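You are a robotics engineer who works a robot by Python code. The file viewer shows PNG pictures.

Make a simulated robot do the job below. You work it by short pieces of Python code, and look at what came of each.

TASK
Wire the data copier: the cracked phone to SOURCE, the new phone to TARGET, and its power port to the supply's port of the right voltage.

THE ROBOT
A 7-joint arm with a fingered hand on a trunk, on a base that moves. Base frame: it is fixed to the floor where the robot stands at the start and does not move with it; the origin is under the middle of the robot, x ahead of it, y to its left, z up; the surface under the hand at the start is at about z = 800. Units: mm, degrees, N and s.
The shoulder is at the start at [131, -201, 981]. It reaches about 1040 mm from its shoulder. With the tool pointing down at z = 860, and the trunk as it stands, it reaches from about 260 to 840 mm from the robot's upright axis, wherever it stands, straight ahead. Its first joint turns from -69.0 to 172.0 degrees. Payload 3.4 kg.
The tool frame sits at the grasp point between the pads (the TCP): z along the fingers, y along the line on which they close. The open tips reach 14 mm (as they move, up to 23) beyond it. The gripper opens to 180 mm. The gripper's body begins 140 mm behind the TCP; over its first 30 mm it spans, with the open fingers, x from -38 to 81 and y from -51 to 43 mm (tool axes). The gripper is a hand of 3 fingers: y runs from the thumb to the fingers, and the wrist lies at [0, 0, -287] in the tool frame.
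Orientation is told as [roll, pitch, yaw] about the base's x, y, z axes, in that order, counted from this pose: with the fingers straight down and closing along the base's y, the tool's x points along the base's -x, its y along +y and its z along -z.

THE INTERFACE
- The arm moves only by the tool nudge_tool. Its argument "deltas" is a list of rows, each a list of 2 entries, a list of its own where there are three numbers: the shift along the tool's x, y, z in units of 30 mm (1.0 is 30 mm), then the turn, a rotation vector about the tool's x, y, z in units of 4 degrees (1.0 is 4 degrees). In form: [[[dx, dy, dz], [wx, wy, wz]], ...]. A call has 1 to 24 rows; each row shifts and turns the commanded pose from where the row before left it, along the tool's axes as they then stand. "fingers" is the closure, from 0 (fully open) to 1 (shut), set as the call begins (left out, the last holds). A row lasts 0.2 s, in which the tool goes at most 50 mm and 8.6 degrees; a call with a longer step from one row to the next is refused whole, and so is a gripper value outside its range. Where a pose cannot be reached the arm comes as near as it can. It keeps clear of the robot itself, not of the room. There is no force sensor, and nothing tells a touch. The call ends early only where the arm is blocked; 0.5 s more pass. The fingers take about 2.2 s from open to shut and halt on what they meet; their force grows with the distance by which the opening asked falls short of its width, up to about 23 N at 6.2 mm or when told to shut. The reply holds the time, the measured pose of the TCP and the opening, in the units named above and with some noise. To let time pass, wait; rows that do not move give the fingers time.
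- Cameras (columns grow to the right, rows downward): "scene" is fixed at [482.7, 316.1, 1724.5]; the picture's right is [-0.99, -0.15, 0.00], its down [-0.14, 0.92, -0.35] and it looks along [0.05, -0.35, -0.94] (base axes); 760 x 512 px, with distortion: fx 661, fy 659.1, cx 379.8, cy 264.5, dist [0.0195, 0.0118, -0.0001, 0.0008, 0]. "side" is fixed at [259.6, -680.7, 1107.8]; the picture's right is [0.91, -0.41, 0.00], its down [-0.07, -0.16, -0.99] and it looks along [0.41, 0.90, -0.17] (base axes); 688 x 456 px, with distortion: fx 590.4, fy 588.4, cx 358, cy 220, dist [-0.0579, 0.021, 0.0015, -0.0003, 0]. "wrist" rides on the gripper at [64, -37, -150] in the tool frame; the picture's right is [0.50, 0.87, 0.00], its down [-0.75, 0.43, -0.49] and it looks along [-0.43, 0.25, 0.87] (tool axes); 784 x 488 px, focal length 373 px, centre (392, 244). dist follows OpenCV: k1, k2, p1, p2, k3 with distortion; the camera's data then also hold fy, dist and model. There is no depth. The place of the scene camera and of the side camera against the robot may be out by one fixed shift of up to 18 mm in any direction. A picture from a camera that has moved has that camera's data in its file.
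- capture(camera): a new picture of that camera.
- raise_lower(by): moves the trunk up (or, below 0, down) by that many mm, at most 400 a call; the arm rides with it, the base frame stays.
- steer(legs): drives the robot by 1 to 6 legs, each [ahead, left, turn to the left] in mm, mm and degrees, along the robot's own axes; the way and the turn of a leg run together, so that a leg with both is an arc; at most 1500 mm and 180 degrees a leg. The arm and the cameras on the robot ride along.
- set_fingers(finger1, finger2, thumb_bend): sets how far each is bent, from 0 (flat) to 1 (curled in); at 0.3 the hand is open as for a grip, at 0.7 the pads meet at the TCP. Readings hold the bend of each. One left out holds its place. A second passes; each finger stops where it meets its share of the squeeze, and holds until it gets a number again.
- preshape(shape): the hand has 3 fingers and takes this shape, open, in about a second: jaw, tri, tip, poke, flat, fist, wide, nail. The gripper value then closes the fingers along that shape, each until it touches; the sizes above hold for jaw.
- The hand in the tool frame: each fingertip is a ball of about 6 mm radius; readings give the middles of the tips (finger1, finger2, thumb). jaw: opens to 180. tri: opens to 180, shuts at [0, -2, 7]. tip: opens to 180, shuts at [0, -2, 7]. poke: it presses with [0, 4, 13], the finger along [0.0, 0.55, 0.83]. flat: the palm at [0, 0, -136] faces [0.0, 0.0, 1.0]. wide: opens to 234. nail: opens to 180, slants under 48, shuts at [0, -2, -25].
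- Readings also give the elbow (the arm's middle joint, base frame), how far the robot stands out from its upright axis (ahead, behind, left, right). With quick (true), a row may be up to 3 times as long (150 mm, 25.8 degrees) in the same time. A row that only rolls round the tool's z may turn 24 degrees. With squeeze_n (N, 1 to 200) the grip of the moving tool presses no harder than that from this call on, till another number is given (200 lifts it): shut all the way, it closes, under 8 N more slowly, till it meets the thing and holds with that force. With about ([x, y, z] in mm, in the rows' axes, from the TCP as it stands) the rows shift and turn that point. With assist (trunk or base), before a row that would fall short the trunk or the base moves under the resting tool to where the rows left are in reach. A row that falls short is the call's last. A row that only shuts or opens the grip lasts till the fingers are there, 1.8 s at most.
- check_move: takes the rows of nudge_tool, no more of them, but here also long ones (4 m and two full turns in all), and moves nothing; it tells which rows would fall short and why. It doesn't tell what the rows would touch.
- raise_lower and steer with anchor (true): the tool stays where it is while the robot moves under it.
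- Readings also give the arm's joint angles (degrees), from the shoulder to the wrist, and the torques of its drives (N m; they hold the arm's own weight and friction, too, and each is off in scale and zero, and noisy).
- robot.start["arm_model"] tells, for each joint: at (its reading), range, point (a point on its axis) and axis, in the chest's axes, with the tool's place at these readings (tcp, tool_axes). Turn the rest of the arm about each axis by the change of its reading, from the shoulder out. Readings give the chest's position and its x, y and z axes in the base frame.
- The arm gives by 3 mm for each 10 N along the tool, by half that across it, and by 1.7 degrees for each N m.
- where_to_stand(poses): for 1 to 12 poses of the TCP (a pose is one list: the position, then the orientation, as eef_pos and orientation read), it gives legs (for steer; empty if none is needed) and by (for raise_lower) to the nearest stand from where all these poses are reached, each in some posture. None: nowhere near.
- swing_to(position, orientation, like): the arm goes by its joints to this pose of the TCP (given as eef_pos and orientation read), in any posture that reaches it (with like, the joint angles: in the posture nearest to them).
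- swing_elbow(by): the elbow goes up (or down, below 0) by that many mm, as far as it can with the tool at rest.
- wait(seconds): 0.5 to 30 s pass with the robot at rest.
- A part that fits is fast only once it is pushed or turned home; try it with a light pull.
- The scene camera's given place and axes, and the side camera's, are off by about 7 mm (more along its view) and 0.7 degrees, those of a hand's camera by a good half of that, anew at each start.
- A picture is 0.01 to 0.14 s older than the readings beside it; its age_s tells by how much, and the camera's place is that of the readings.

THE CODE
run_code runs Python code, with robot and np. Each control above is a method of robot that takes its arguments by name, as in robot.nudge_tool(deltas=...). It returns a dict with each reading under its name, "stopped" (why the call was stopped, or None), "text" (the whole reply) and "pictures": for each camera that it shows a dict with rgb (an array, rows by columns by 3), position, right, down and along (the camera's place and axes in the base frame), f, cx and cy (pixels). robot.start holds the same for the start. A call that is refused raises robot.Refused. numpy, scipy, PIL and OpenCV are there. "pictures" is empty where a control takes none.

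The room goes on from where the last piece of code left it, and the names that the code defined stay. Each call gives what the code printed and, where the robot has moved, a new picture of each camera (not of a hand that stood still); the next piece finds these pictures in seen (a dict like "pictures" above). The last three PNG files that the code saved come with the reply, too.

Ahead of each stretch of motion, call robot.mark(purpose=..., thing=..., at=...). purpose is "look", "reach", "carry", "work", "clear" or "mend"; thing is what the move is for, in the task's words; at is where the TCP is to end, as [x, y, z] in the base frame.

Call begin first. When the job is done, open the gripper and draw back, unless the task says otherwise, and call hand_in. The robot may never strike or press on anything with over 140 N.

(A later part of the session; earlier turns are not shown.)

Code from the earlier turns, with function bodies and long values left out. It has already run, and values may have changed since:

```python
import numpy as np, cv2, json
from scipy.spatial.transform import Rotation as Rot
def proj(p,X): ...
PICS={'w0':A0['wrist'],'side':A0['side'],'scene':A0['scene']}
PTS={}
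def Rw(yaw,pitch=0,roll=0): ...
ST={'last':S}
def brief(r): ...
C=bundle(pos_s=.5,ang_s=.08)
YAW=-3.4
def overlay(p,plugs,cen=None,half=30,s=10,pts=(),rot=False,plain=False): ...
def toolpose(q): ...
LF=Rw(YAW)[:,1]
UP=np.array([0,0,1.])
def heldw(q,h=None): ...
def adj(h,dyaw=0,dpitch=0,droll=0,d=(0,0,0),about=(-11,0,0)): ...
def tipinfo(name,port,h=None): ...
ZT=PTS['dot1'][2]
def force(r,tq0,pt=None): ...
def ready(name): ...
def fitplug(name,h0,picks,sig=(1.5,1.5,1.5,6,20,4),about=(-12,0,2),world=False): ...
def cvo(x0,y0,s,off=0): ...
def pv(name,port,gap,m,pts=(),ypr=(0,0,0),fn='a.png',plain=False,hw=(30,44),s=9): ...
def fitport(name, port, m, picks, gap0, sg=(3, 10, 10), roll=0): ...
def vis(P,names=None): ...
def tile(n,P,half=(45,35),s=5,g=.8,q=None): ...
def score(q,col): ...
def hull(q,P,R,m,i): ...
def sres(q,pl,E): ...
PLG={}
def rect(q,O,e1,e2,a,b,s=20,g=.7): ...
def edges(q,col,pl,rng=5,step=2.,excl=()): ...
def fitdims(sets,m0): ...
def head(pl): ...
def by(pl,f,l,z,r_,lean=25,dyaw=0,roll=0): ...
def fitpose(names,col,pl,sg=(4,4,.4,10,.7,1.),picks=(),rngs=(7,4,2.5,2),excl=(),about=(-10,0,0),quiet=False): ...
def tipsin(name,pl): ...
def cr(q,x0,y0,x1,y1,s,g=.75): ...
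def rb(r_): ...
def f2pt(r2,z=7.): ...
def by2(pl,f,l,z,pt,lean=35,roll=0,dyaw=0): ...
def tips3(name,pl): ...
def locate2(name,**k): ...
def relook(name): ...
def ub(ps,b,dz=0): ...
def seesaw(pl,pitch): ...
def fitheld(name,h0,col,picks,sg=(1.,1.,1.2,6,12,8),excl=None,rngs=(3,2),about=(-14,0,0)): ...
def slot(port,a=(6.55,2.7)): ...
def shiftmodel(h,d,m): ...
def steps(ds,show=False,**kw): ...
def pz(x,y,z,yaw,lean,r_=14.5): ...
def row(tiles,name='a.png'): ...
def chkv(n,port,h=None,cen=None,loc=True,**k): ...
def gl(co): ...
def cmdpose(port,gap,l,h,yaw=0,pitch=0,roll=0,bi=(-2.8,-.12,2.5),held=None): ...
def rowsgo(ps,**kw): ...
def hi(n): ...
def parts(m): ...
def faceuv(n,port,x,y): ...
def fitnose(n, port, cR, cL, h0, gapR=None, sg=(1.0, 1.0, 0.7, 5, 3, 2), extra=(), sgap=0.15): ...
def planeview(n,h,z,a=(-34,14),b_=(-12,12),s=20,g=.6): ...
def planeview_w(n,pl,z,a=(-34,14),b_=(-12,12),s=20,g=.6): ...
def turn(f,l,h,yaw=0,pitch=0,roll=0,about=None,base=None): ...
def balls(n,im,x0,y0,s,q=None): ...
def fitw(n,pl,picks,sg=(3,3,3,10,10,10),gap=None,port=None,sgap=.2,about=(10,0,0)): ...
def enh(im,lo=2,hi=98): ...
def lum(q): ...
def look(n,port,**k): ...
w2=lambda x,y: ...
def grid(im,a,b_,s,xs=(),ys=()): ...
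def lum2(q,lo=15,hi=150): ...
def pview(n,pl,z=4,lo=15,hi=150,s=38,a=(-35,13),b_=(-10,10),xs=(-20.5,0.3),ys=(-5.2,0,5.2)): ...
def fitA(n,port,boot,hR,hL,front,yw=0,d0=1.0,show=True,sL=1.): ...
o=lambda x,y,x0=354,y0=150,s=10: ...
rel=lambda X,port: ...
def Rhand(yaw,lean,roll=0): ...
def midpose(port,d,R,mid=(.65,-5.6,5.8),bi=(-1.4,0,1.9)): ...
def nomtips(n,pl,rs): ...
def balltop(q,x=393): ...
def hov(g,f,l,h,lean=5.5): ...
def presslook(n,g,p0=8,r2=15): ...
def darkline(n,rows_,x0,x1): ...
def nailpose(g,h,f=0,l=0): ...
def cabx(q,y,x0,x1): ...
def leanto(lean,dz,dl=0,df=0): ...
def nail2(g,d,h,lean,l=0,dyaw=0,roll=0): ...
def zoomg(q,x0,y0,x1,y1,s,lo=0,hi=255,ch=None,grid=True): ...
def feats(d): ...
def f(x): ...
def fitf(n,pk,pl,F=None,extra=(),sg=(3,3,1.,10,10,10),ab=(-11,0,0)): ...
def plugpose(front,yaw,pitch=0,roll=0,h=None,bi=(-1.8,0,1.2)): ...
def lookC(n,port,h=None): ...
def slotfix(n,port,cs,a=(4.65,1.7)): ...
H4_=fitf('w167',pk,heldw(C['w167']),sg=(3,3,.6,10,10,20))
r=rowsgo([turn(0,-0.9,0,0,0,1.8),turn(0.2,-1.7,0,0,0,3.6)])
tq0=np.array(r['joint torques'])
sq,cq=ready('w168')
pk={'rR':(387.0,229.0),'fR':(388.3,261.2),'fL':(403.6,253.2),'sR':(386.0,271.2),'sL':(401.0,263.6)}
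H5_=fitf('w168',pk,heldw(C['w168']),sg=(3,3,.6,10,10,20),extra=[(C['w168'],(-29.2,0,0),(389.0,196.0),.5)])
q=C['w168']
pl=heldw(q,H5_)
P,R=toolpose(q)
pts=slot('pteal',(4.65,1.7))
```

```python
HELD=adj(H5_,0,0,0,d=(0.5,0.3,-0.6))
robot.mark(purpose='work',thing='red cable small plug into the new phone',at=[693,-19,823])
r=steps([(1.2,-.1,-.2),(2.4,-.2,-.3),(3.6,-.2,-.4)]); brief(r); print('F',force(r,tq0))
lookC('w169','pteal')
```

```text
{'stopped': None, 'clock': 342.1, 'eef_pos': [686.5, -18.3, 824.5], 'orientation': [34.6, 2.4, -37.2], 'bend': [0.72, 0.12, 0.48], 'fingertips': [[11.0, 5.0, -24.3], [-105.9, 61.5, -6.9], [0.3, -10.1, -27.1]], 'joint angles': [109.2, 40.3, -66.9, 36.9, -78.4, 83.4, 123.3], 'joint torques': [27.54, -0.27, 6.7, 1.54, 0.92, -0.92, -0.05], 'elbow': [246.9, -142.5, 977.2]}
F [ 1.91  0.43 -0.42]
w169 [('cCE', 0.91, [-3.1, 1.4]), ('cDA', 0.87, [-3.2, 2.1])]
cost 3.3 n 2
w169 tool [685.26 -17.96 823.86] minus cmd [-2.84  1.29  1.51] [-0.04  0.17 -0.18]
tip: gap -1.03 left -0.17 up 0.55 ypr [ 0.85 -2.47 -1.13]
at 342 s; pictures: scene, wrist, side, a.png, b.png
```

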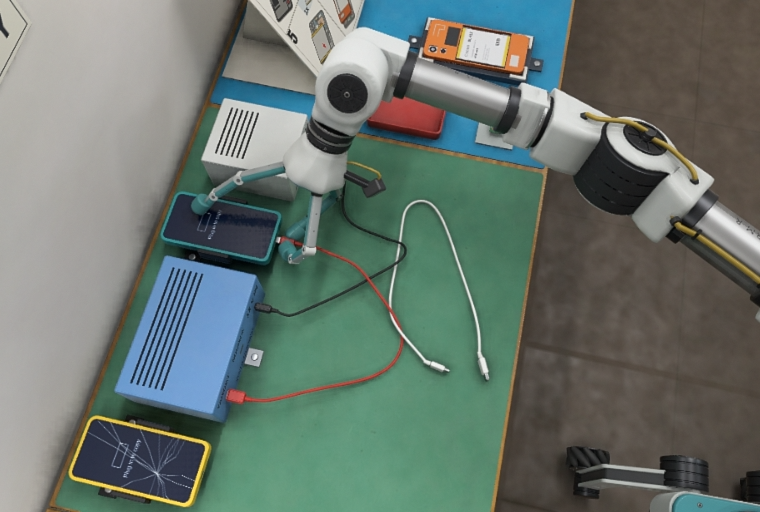

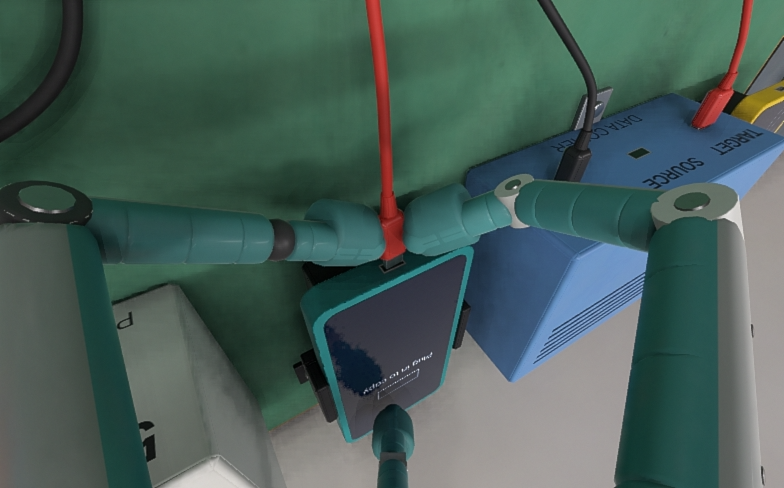

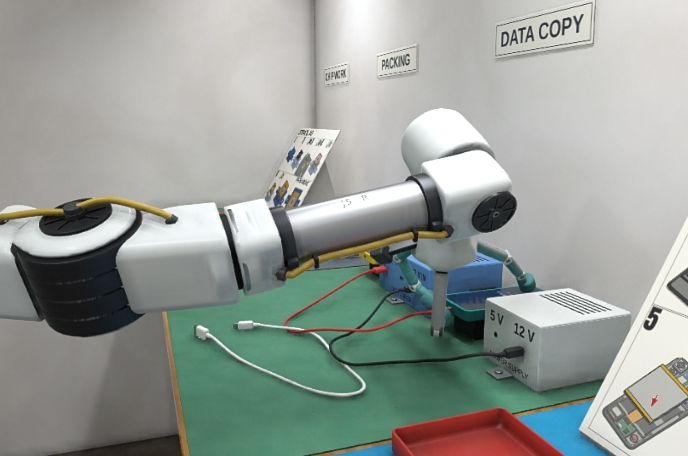

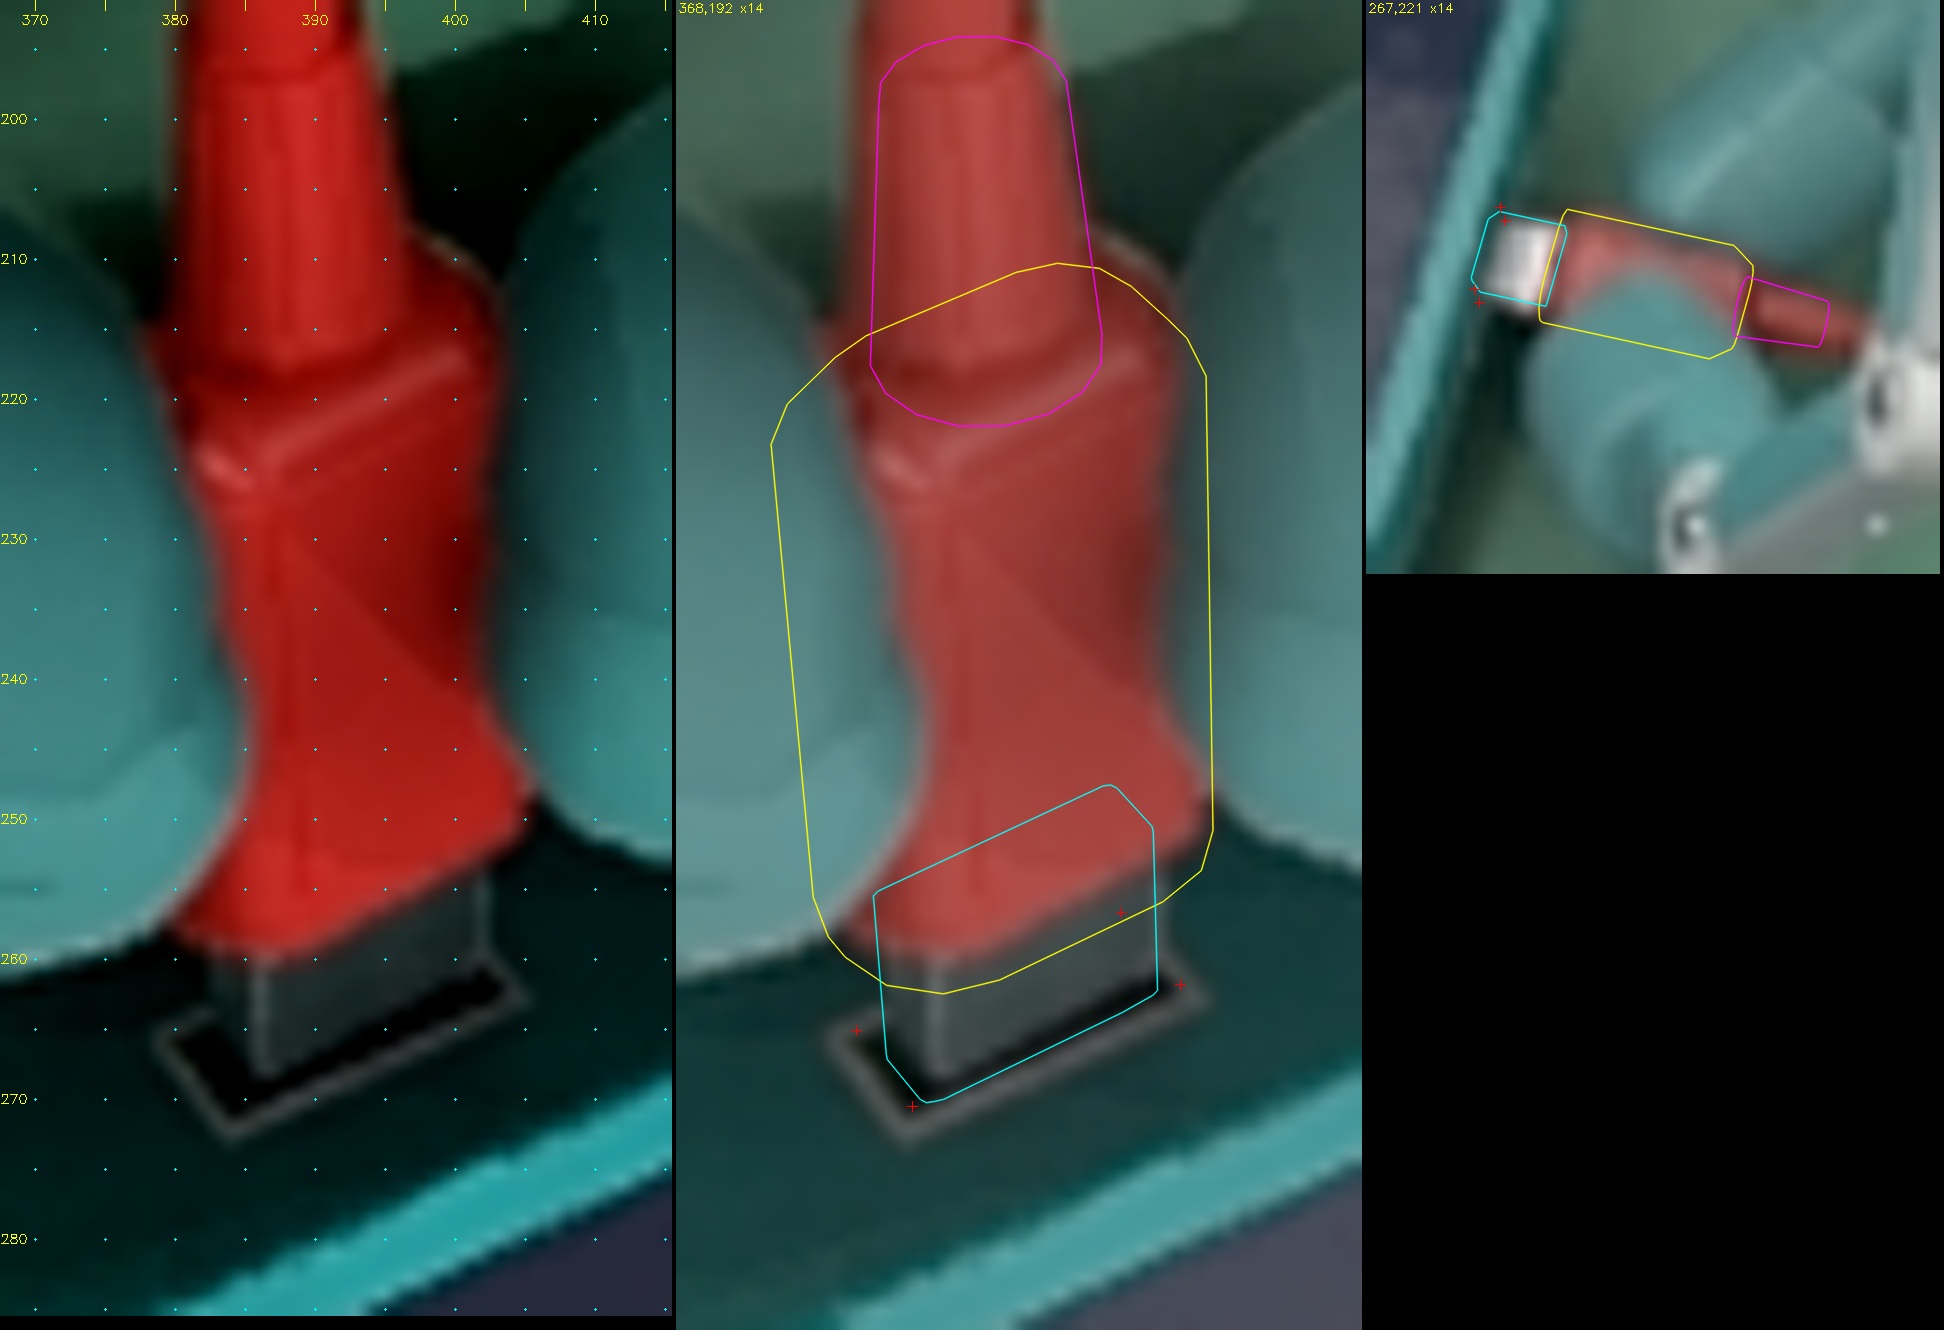

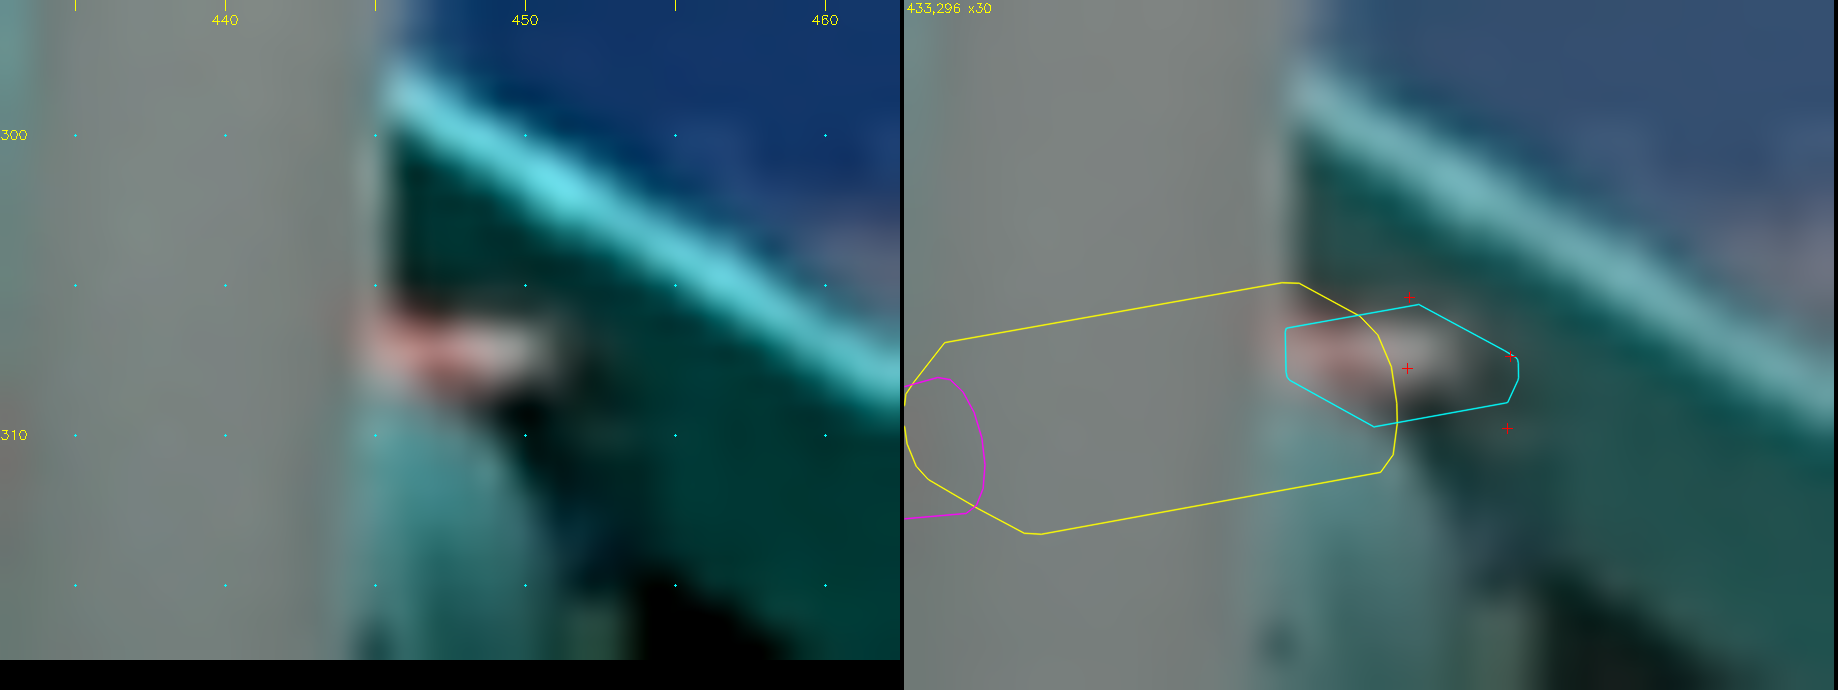

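```python
slotfix('w169','pteal',[(380.0,266.0),None,(384.2,271.3),(403.7,262.4)])
sq,cq=ready('w169'); q=C['w169']
pk={'rR':(386.7,226.8),'fR':(389.0,259.3),'fL':(403.8,250.8),'sR':(386.7,268.4),'sL':(401.7,260.2)}
H6_=fitf('w169',pk,heldw(C['w169']),sg=(3,3,.6,10,10,20),extra=[(C['w169'],(-29.2,0,0),(387.3,193.5),.5)]); tipinfo('w169','pteal',H6_)
pl=heldw(q,H6_)
row([rect(lum(C[n]),PTS['pteal'],-LF,UP,(-9,9),(-7,5),s=52,g=.6) for n in ('w168','w169')])
d=(q['position']-PTS['pteal'])@Rw(YAW); print(d,'parallax per mm gap',d[1]/-d[0],d[2]/d[0])
row([rect(lum(ready(n)[0]),PTS['pteal'],-LF,UP,(-12,12),(-7,7),s=26,g=.8) for n in ('w165','w168','w169')],'b.png')
row([zoomg(ready(n)[1],270,231,294,247,27,20,220) for n in ('w167','w168','w169')],'c.png')
```

```text
slot px off [[-0.4, 0.8], [-0.2, 0.8], [0.1, 0.5]]
dx [-1.11  0.02 -0.01  1.4   0.07 -0.04] sd [0.61 0.34 0.57 0.4  0.55 1.45] res [-1.   1.4  0.8 -3.7  1.9 -0.3 -0.  -0.2 -2.1  2.9  0.2 -0.4]
P [682.2  -27.75 840.59] ypr [-1.15 -2.37 -1.24]
tips in plug [[-10.9, 7.9, 7.0], [-10.9, -9.4, -0.1]]
tip: gap 0.30 left 0.46 up 0.31 ypr [ 2.25 -2.37 -1.24]
[-118.87  -51.91   88.16] parallax per mm gap -0.4367106758024358 -0.741629913123124
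at 342 s; pictures: a.png, b.png, c.png
```

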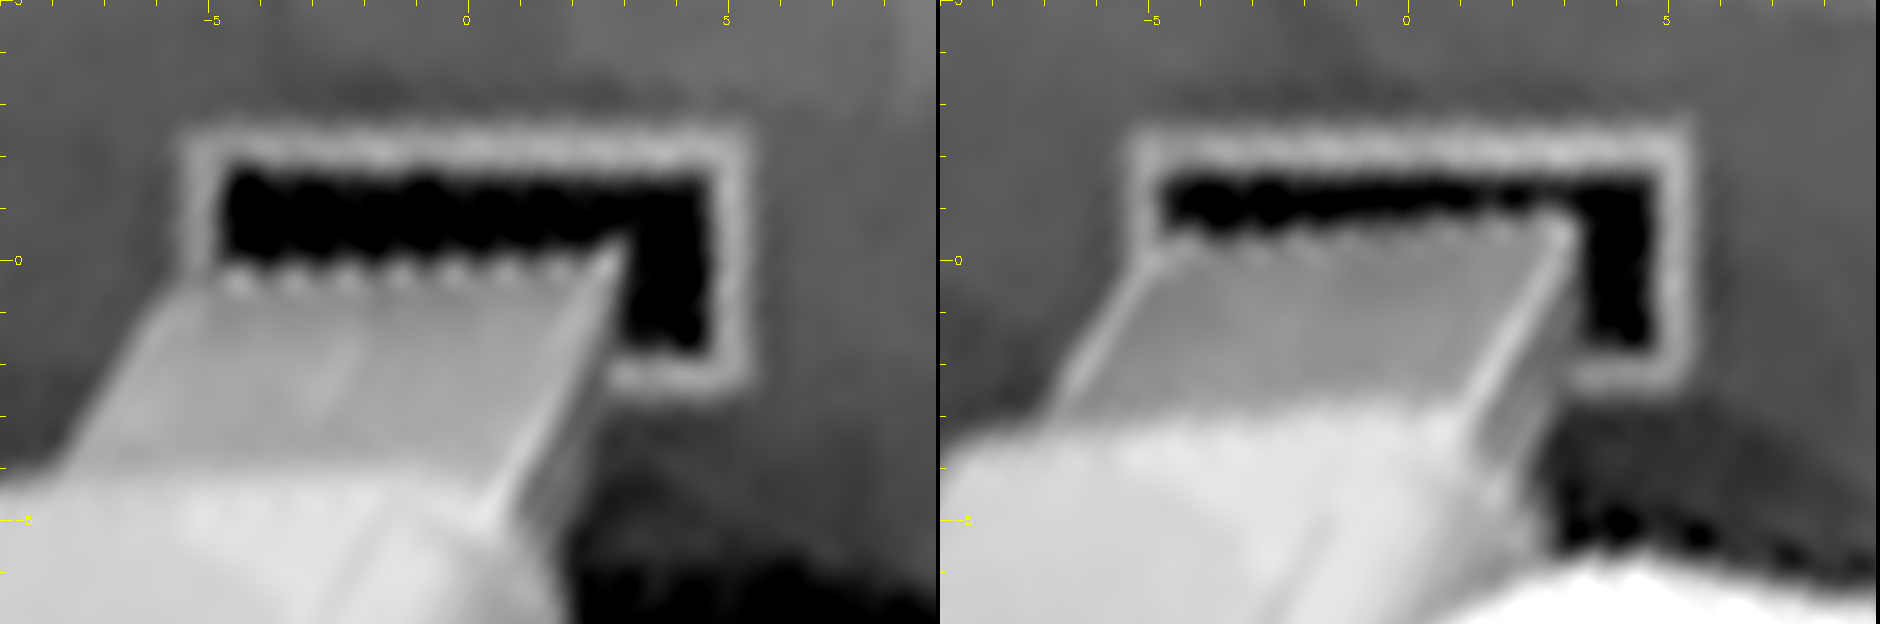

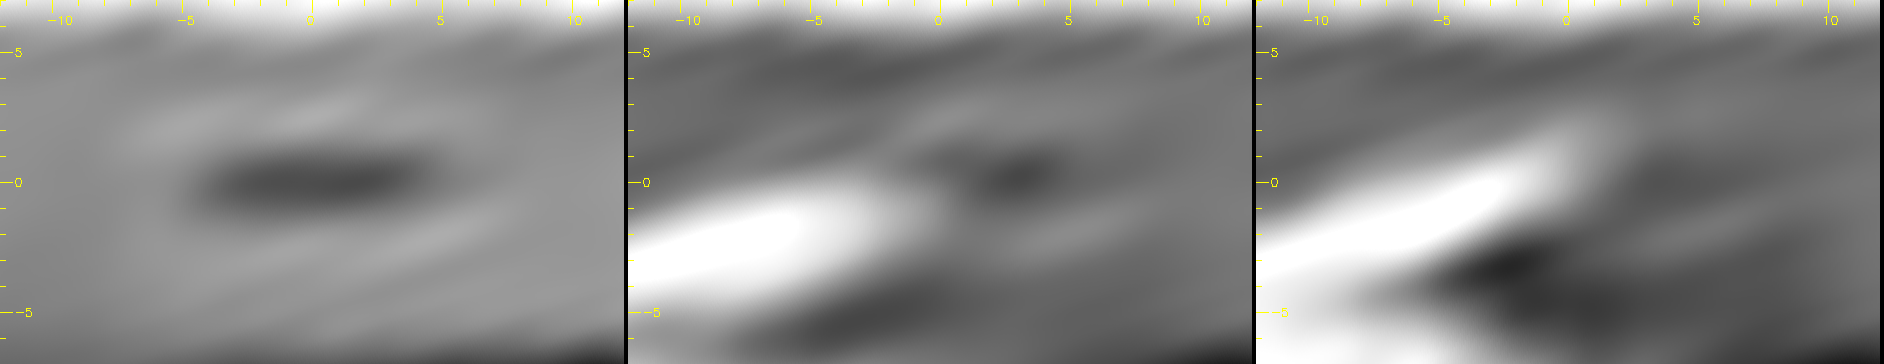

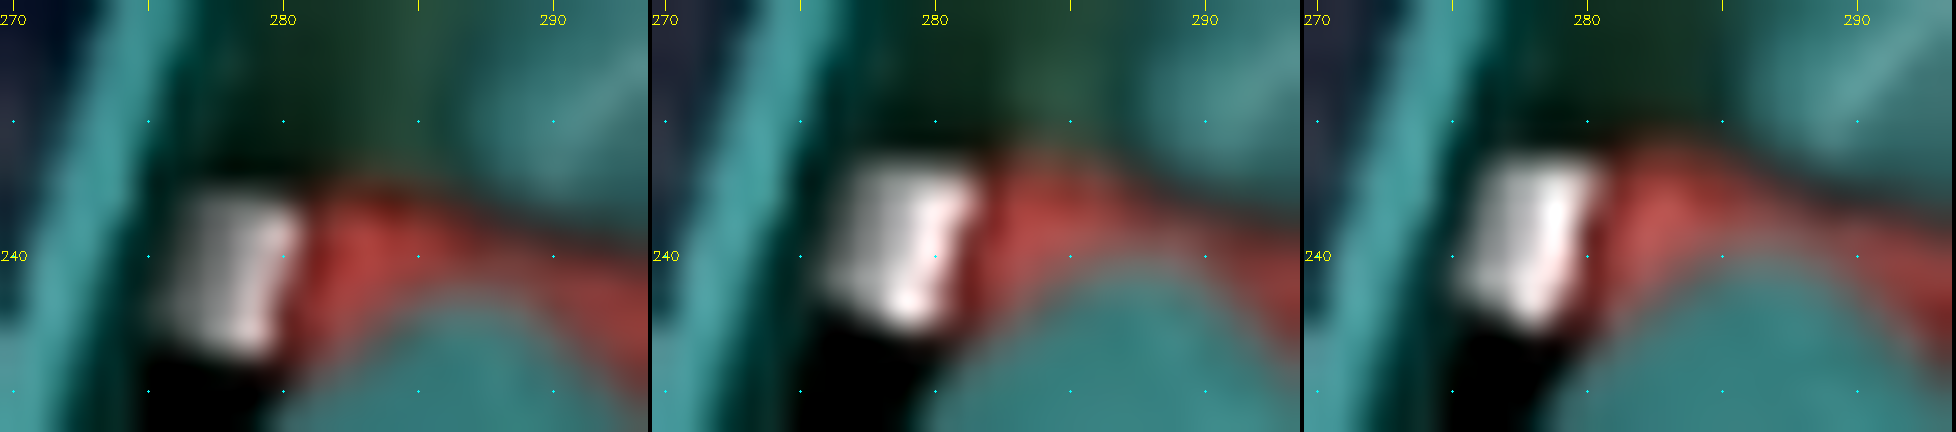

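```python
HELD=H6_
r=rowsgo([turn(-0.4,-0.4,0.25,0,0,2.4),turn(-0.4,-0.8,0.5,0,0,4.8)]); brief(r); print('F',force(r,tq0))
def faceC(n,port,prev=None):
    lookC(n,port); q=C[n]
    row([rect(lum(C[k]),PTS[port],-LF,UP,(-9,9),(-7,5),s=52,g=.6) for k in ([prev] if prev else [])+[n]],'c.png')
faceC('w170','pteal','w169')
```

```text
{'stopped': None, 'clock': 342.9, 'eef_pos': [687.9, -19.9, 824.5], 'orientation': [38.4, 5.2, -37.0], 'bend': [0.72, 0.12, 0.48], 'fingertips': [[12.5, 4.0, -24.6], [-105.9, 61.5, -6.9], [0.3, -10.1, -27.1]], 'joint angles': [107.7, 40.2, -64.8, 34.4, -75.3, 83.7, 121.4], 'joint torques': [27.13, 0.11, 6.55, 2.1, 1.03, -0.84, -0.06], 'elbow': [241.5, -144.3, 969.0]}
F [ 1.7   1.05 -0.58]
w170 [('cCE', 0.89, [-2.9, 0.8]), ('cDA', 0.85, [-2.3, 1.4])]
cost 4.7 n 2
w170 tool [686.15 -18.97 824.11] minus cmd [-1.58 -0.35  0.38] [-0.18  0.33 -0.18]
tip: gap -0.89 left -2.02 up -0.16 ypr [ 2.04 -2.4   3.42]
at 343 s; pictures: scene, wrist, side, a.png, b.png, c.png
```

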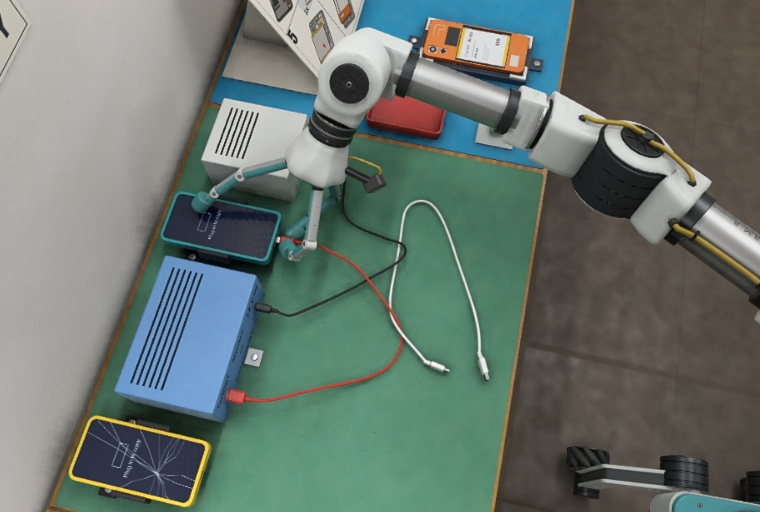

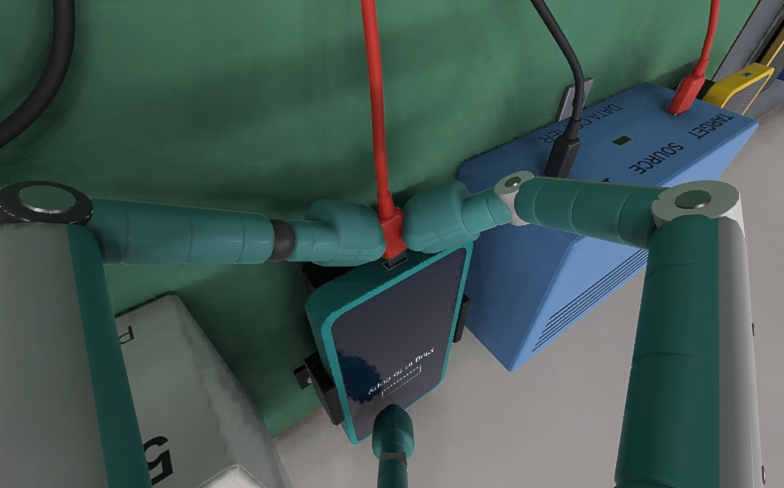

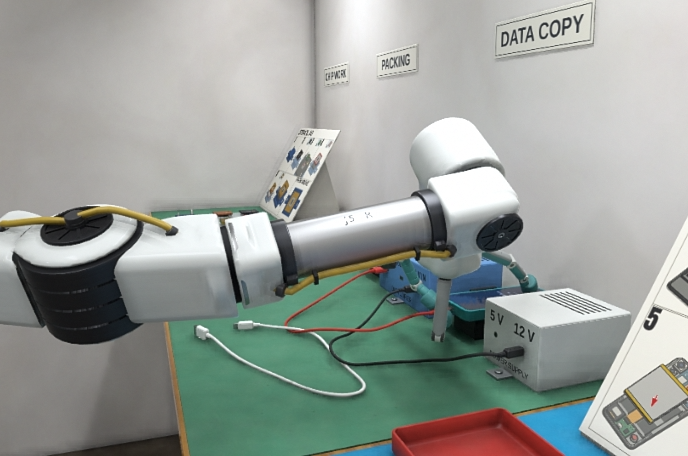

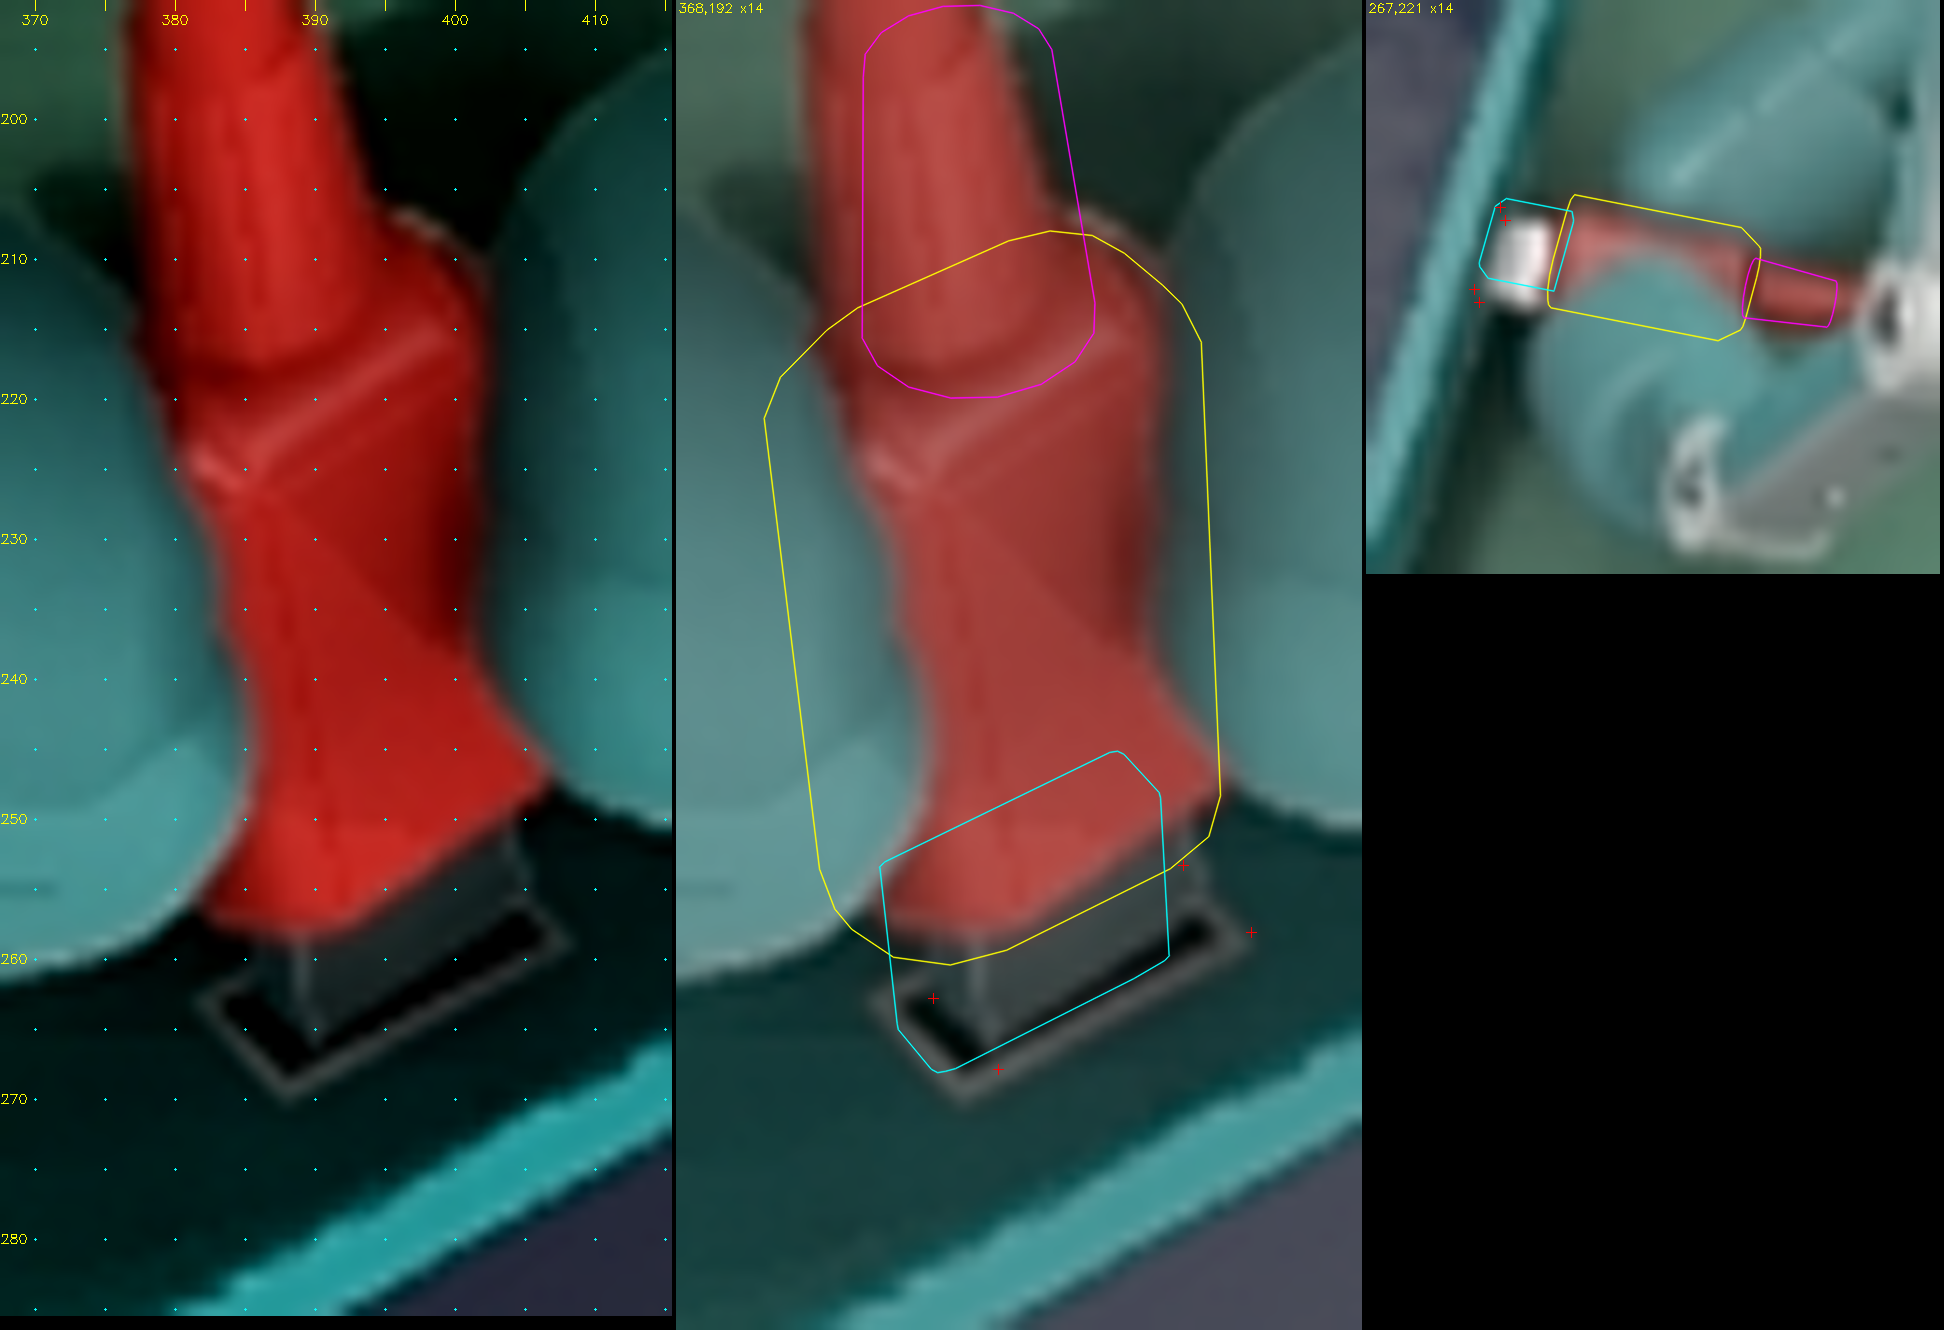

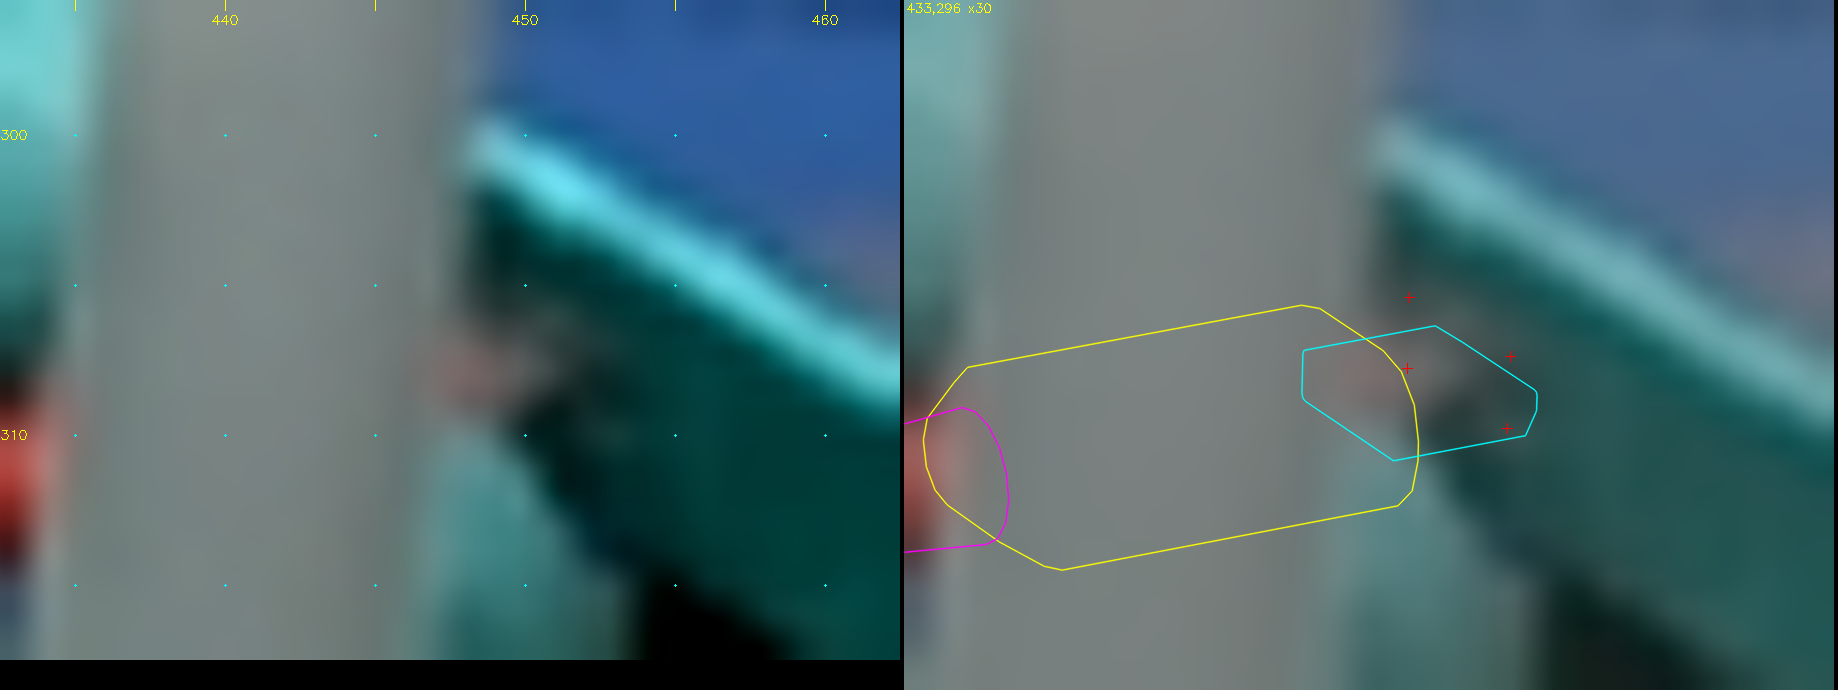

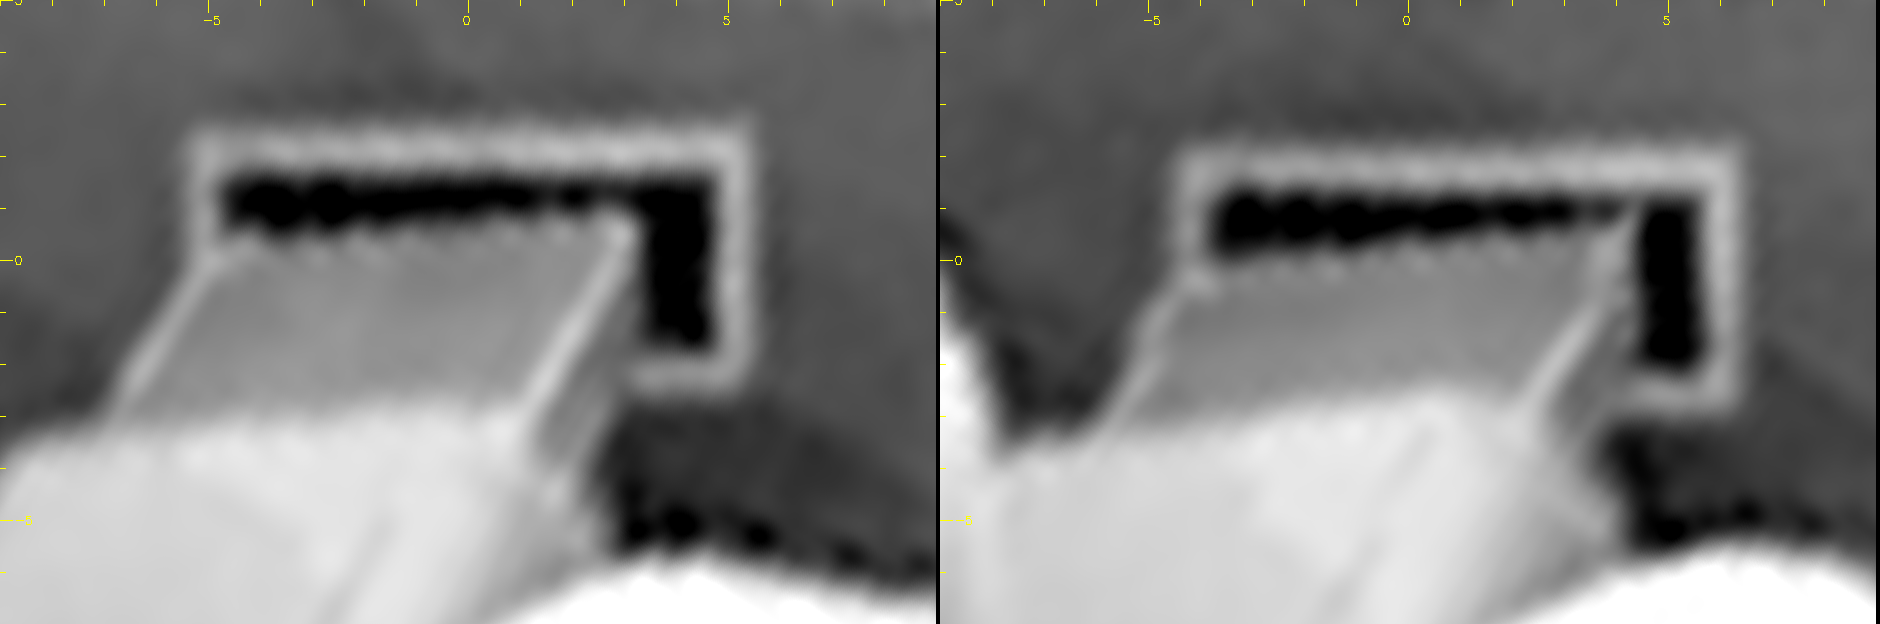

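```python
slotfix('w170','pteal',[(383.3,263.3),None,(388.0,268.4),(406.7,258.3)])
sq,cq=ready('w170'); q=C['w170']
pk={'rR':(385.7,226.3),'fR':(391.7,257.8),'fL':(405.3,248.5)}
H7_=fitf('w170',pk,heldw(C['w170']),sg=(3,3,.5,10,6,20),extra=[(q,(-29.2,0,0),(383.7,192.5),.5),(q,(6.8,-4.0,1.1),(390.0,265.3),.6),(q,(6.8,4.0,1.1),(404.7,255.5),.6)]); tipinfo('w170','pteal',H7_)
pl=heldw(q,H7_); P,R=toolpose(q)
J=P+R@np.array([0,-46,-35.]); K=P+R@np.array([0,-75,-85.]); print('thumb joint',J,'knuckle',K,'f2',P+R@np.array(r['fingertips'][1]))
print('hand',Rot.from_matrix(Rw(YAW).T@R@np.diag([-1.,1,-1])@Rw(30)).as_euler('ZYX',degrees=True))
row([overlay(q,[pl],cen=(392,232),half=(24,44),s=11,pts=slot('pteal',(4.65,1.7))),overlay(sq,[pl],cen=(440,322),half=(30,32),s=13,pts=[J,np.r_[J[:2],ZT]]),overlay(cq,[pl],cen=(290,240),half=(20,14),s=14)])
```

```text
slot px off [[-2.6, 0.4], [-2.6, 0.5], [-1.9, 0.1]]
dx [-0.56 -0.09 -0.06  3.43 -1.67 -4.27] sd [0.54 0.3  0.48 0.49 0.79 1.73] res [ 0.3  0.6 -0.7 -1.9  1.6 -0.7 -0.4  0.  -1.1  3.3  0.   3.4]
P [682.62 -28.83 840.88] ypr [ 1.97 -4.27 -0.99]
tips in plug [[-11.4, 7.6, 7.5], [-10.9, -9.3, -0.7]]
tip: gap -0.14 left -0.17 up 0.86 ypr [ 5.37 -4.27 -0.99]
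thumb joint [651.33 -64.25 823.49] knuckle [ 620.54 -108.38  844.6 ] f2 [799.93 -48.62 858.62]
hand [ -9.73 -13.43  36.6 ]
at 343 s; pictures: a.png
```

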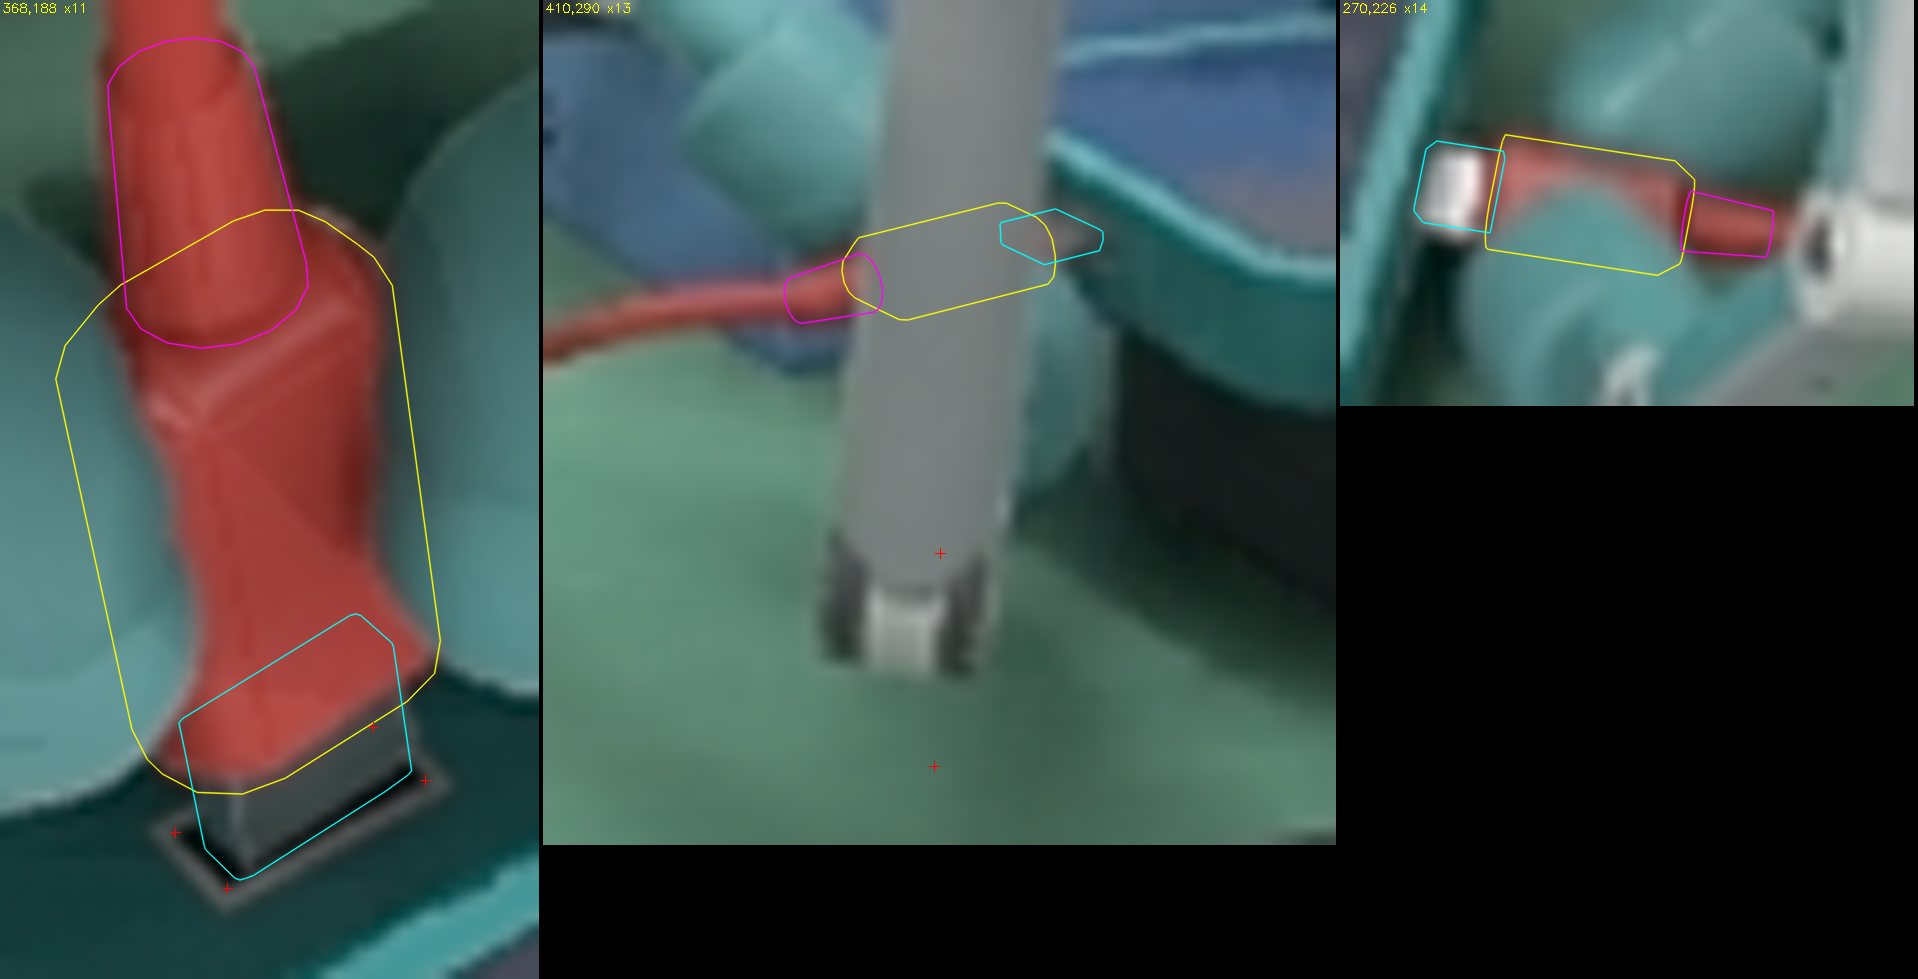

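```python
row([zoomg(C['w148'],690,90,730,120,16,20,220),zoomg(C['w162'],744,162,784,192,16,20,220),zoomg(C['w163'],744,150,784,180,16,20,220)])
print([ (n,proj(C[n],PLG['wC'][0])[0].round()) for n in C if n in PICS and 20<proj(C[n],PLG['wC'][0])[0][0]<760 and 20<proj(C[n],PLG['wC'][0])[0][1]<470 and np.linalg.norm(C[n]['position']-PLG['wC'][0])<215])
print([ (n,proj(C[n],PLG['rC'][0])[0].round(),round(np.linalg.norm(C[n]['position']-PLG['rC'][0]))) for n in C if n in PICS and 20<proj(C[n],PLG['rC'][0])[0][0]<760 and 20<proj(C[n],PLG['rC'][0])[0][1]<470 and np.linalg.norm(C[n]['position']-PLG['rC'][0])<185])
```

```text
[('w3', array([724., 141.])), ('w4', array([733., 157.])), ('w5', array([730., 157.])), ('w27', array([621., 125.])), ('w28', array([614., 161.])), ('w29', array([620., 158.])), ('w30', array([621., 160.])), ('w31', array([569., 146.])), ('w32', array([582., 179.])), ('w33', array([581., 180.])), ('w51', array([543., 204.])), ('w52', array([522., 204.])), ('w53', array([549., 220.])), ('w57', array([530., 214.])), ('w58', array([531., 224.])), ('w59', array([532., 223.])), ('w60', array([532., 227.])), ('w61', array([534., 226.])), ('w62', array([531., 198.])), ('w64', array([533., 240.])), ('w65', array([545., 221.])), ('w66', array([545., 221.])), ('w67', array([537., 204.])), ('w68', array([536., 204.])), ('w118', array([739., 159.])), ('w119', array([736., 167.])), ('w125', array([748., 109.])), ('w126', array([751., 110.])), ('w127', array([750., 120.])), ('w128', array([749., 121.])), ('w129', array([749., 121.])), ('w130', array([756., 119.])), ('w131', array([757., 126.])), ('w132', array([758., 126.])), ('w162', array([746., 166.])), ('w163', array([752., 158.])), ('w164', array([752., 158.]))]
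[('w3', array([420.,  27.]), 121), ('w4', array([423.,  45.]), 116), ('w5', array([419.,  46.]), 115), ('w28', array([263.,  66.]), 126), ('w29', array([262.,  61.]), 124), ('w30', array([261.,  62.]), 123), ('w117', array([427., 220.]), 183), ('w118', array([424., 223.]), 178), ('w119', array([425., 230.]), 180), ('w120', array([427., 239.]), 182), ('w126', array([442., 237.]), 183), ('w149', array([513., 272.]), 173), ('w150', array([519., 282.]), 167), ('w151', array([523., 289.]), 163), ('w152', array([524., 290.]), 163), ('w153', array([524., 290.]), 163), ('w154', array([508., 261.]), 180), ('w155', array([480., 227.]), 184), ('w156', array([436., 276.]), 161), ('w157', array([435., 282.]), 162), ('w158', array([435., 282.]), 163), ('w159', array([427., 297.]), 169), ('w160', array([425., 296.]), 168), ('w161', array([427., 296.]), 169), ('w162', array([423., 265.]), 179), ('w163', array([425., 244.]), 185), ('w164', array([425., 245.]), 185)]
at 343 s; pictures: a.png
```

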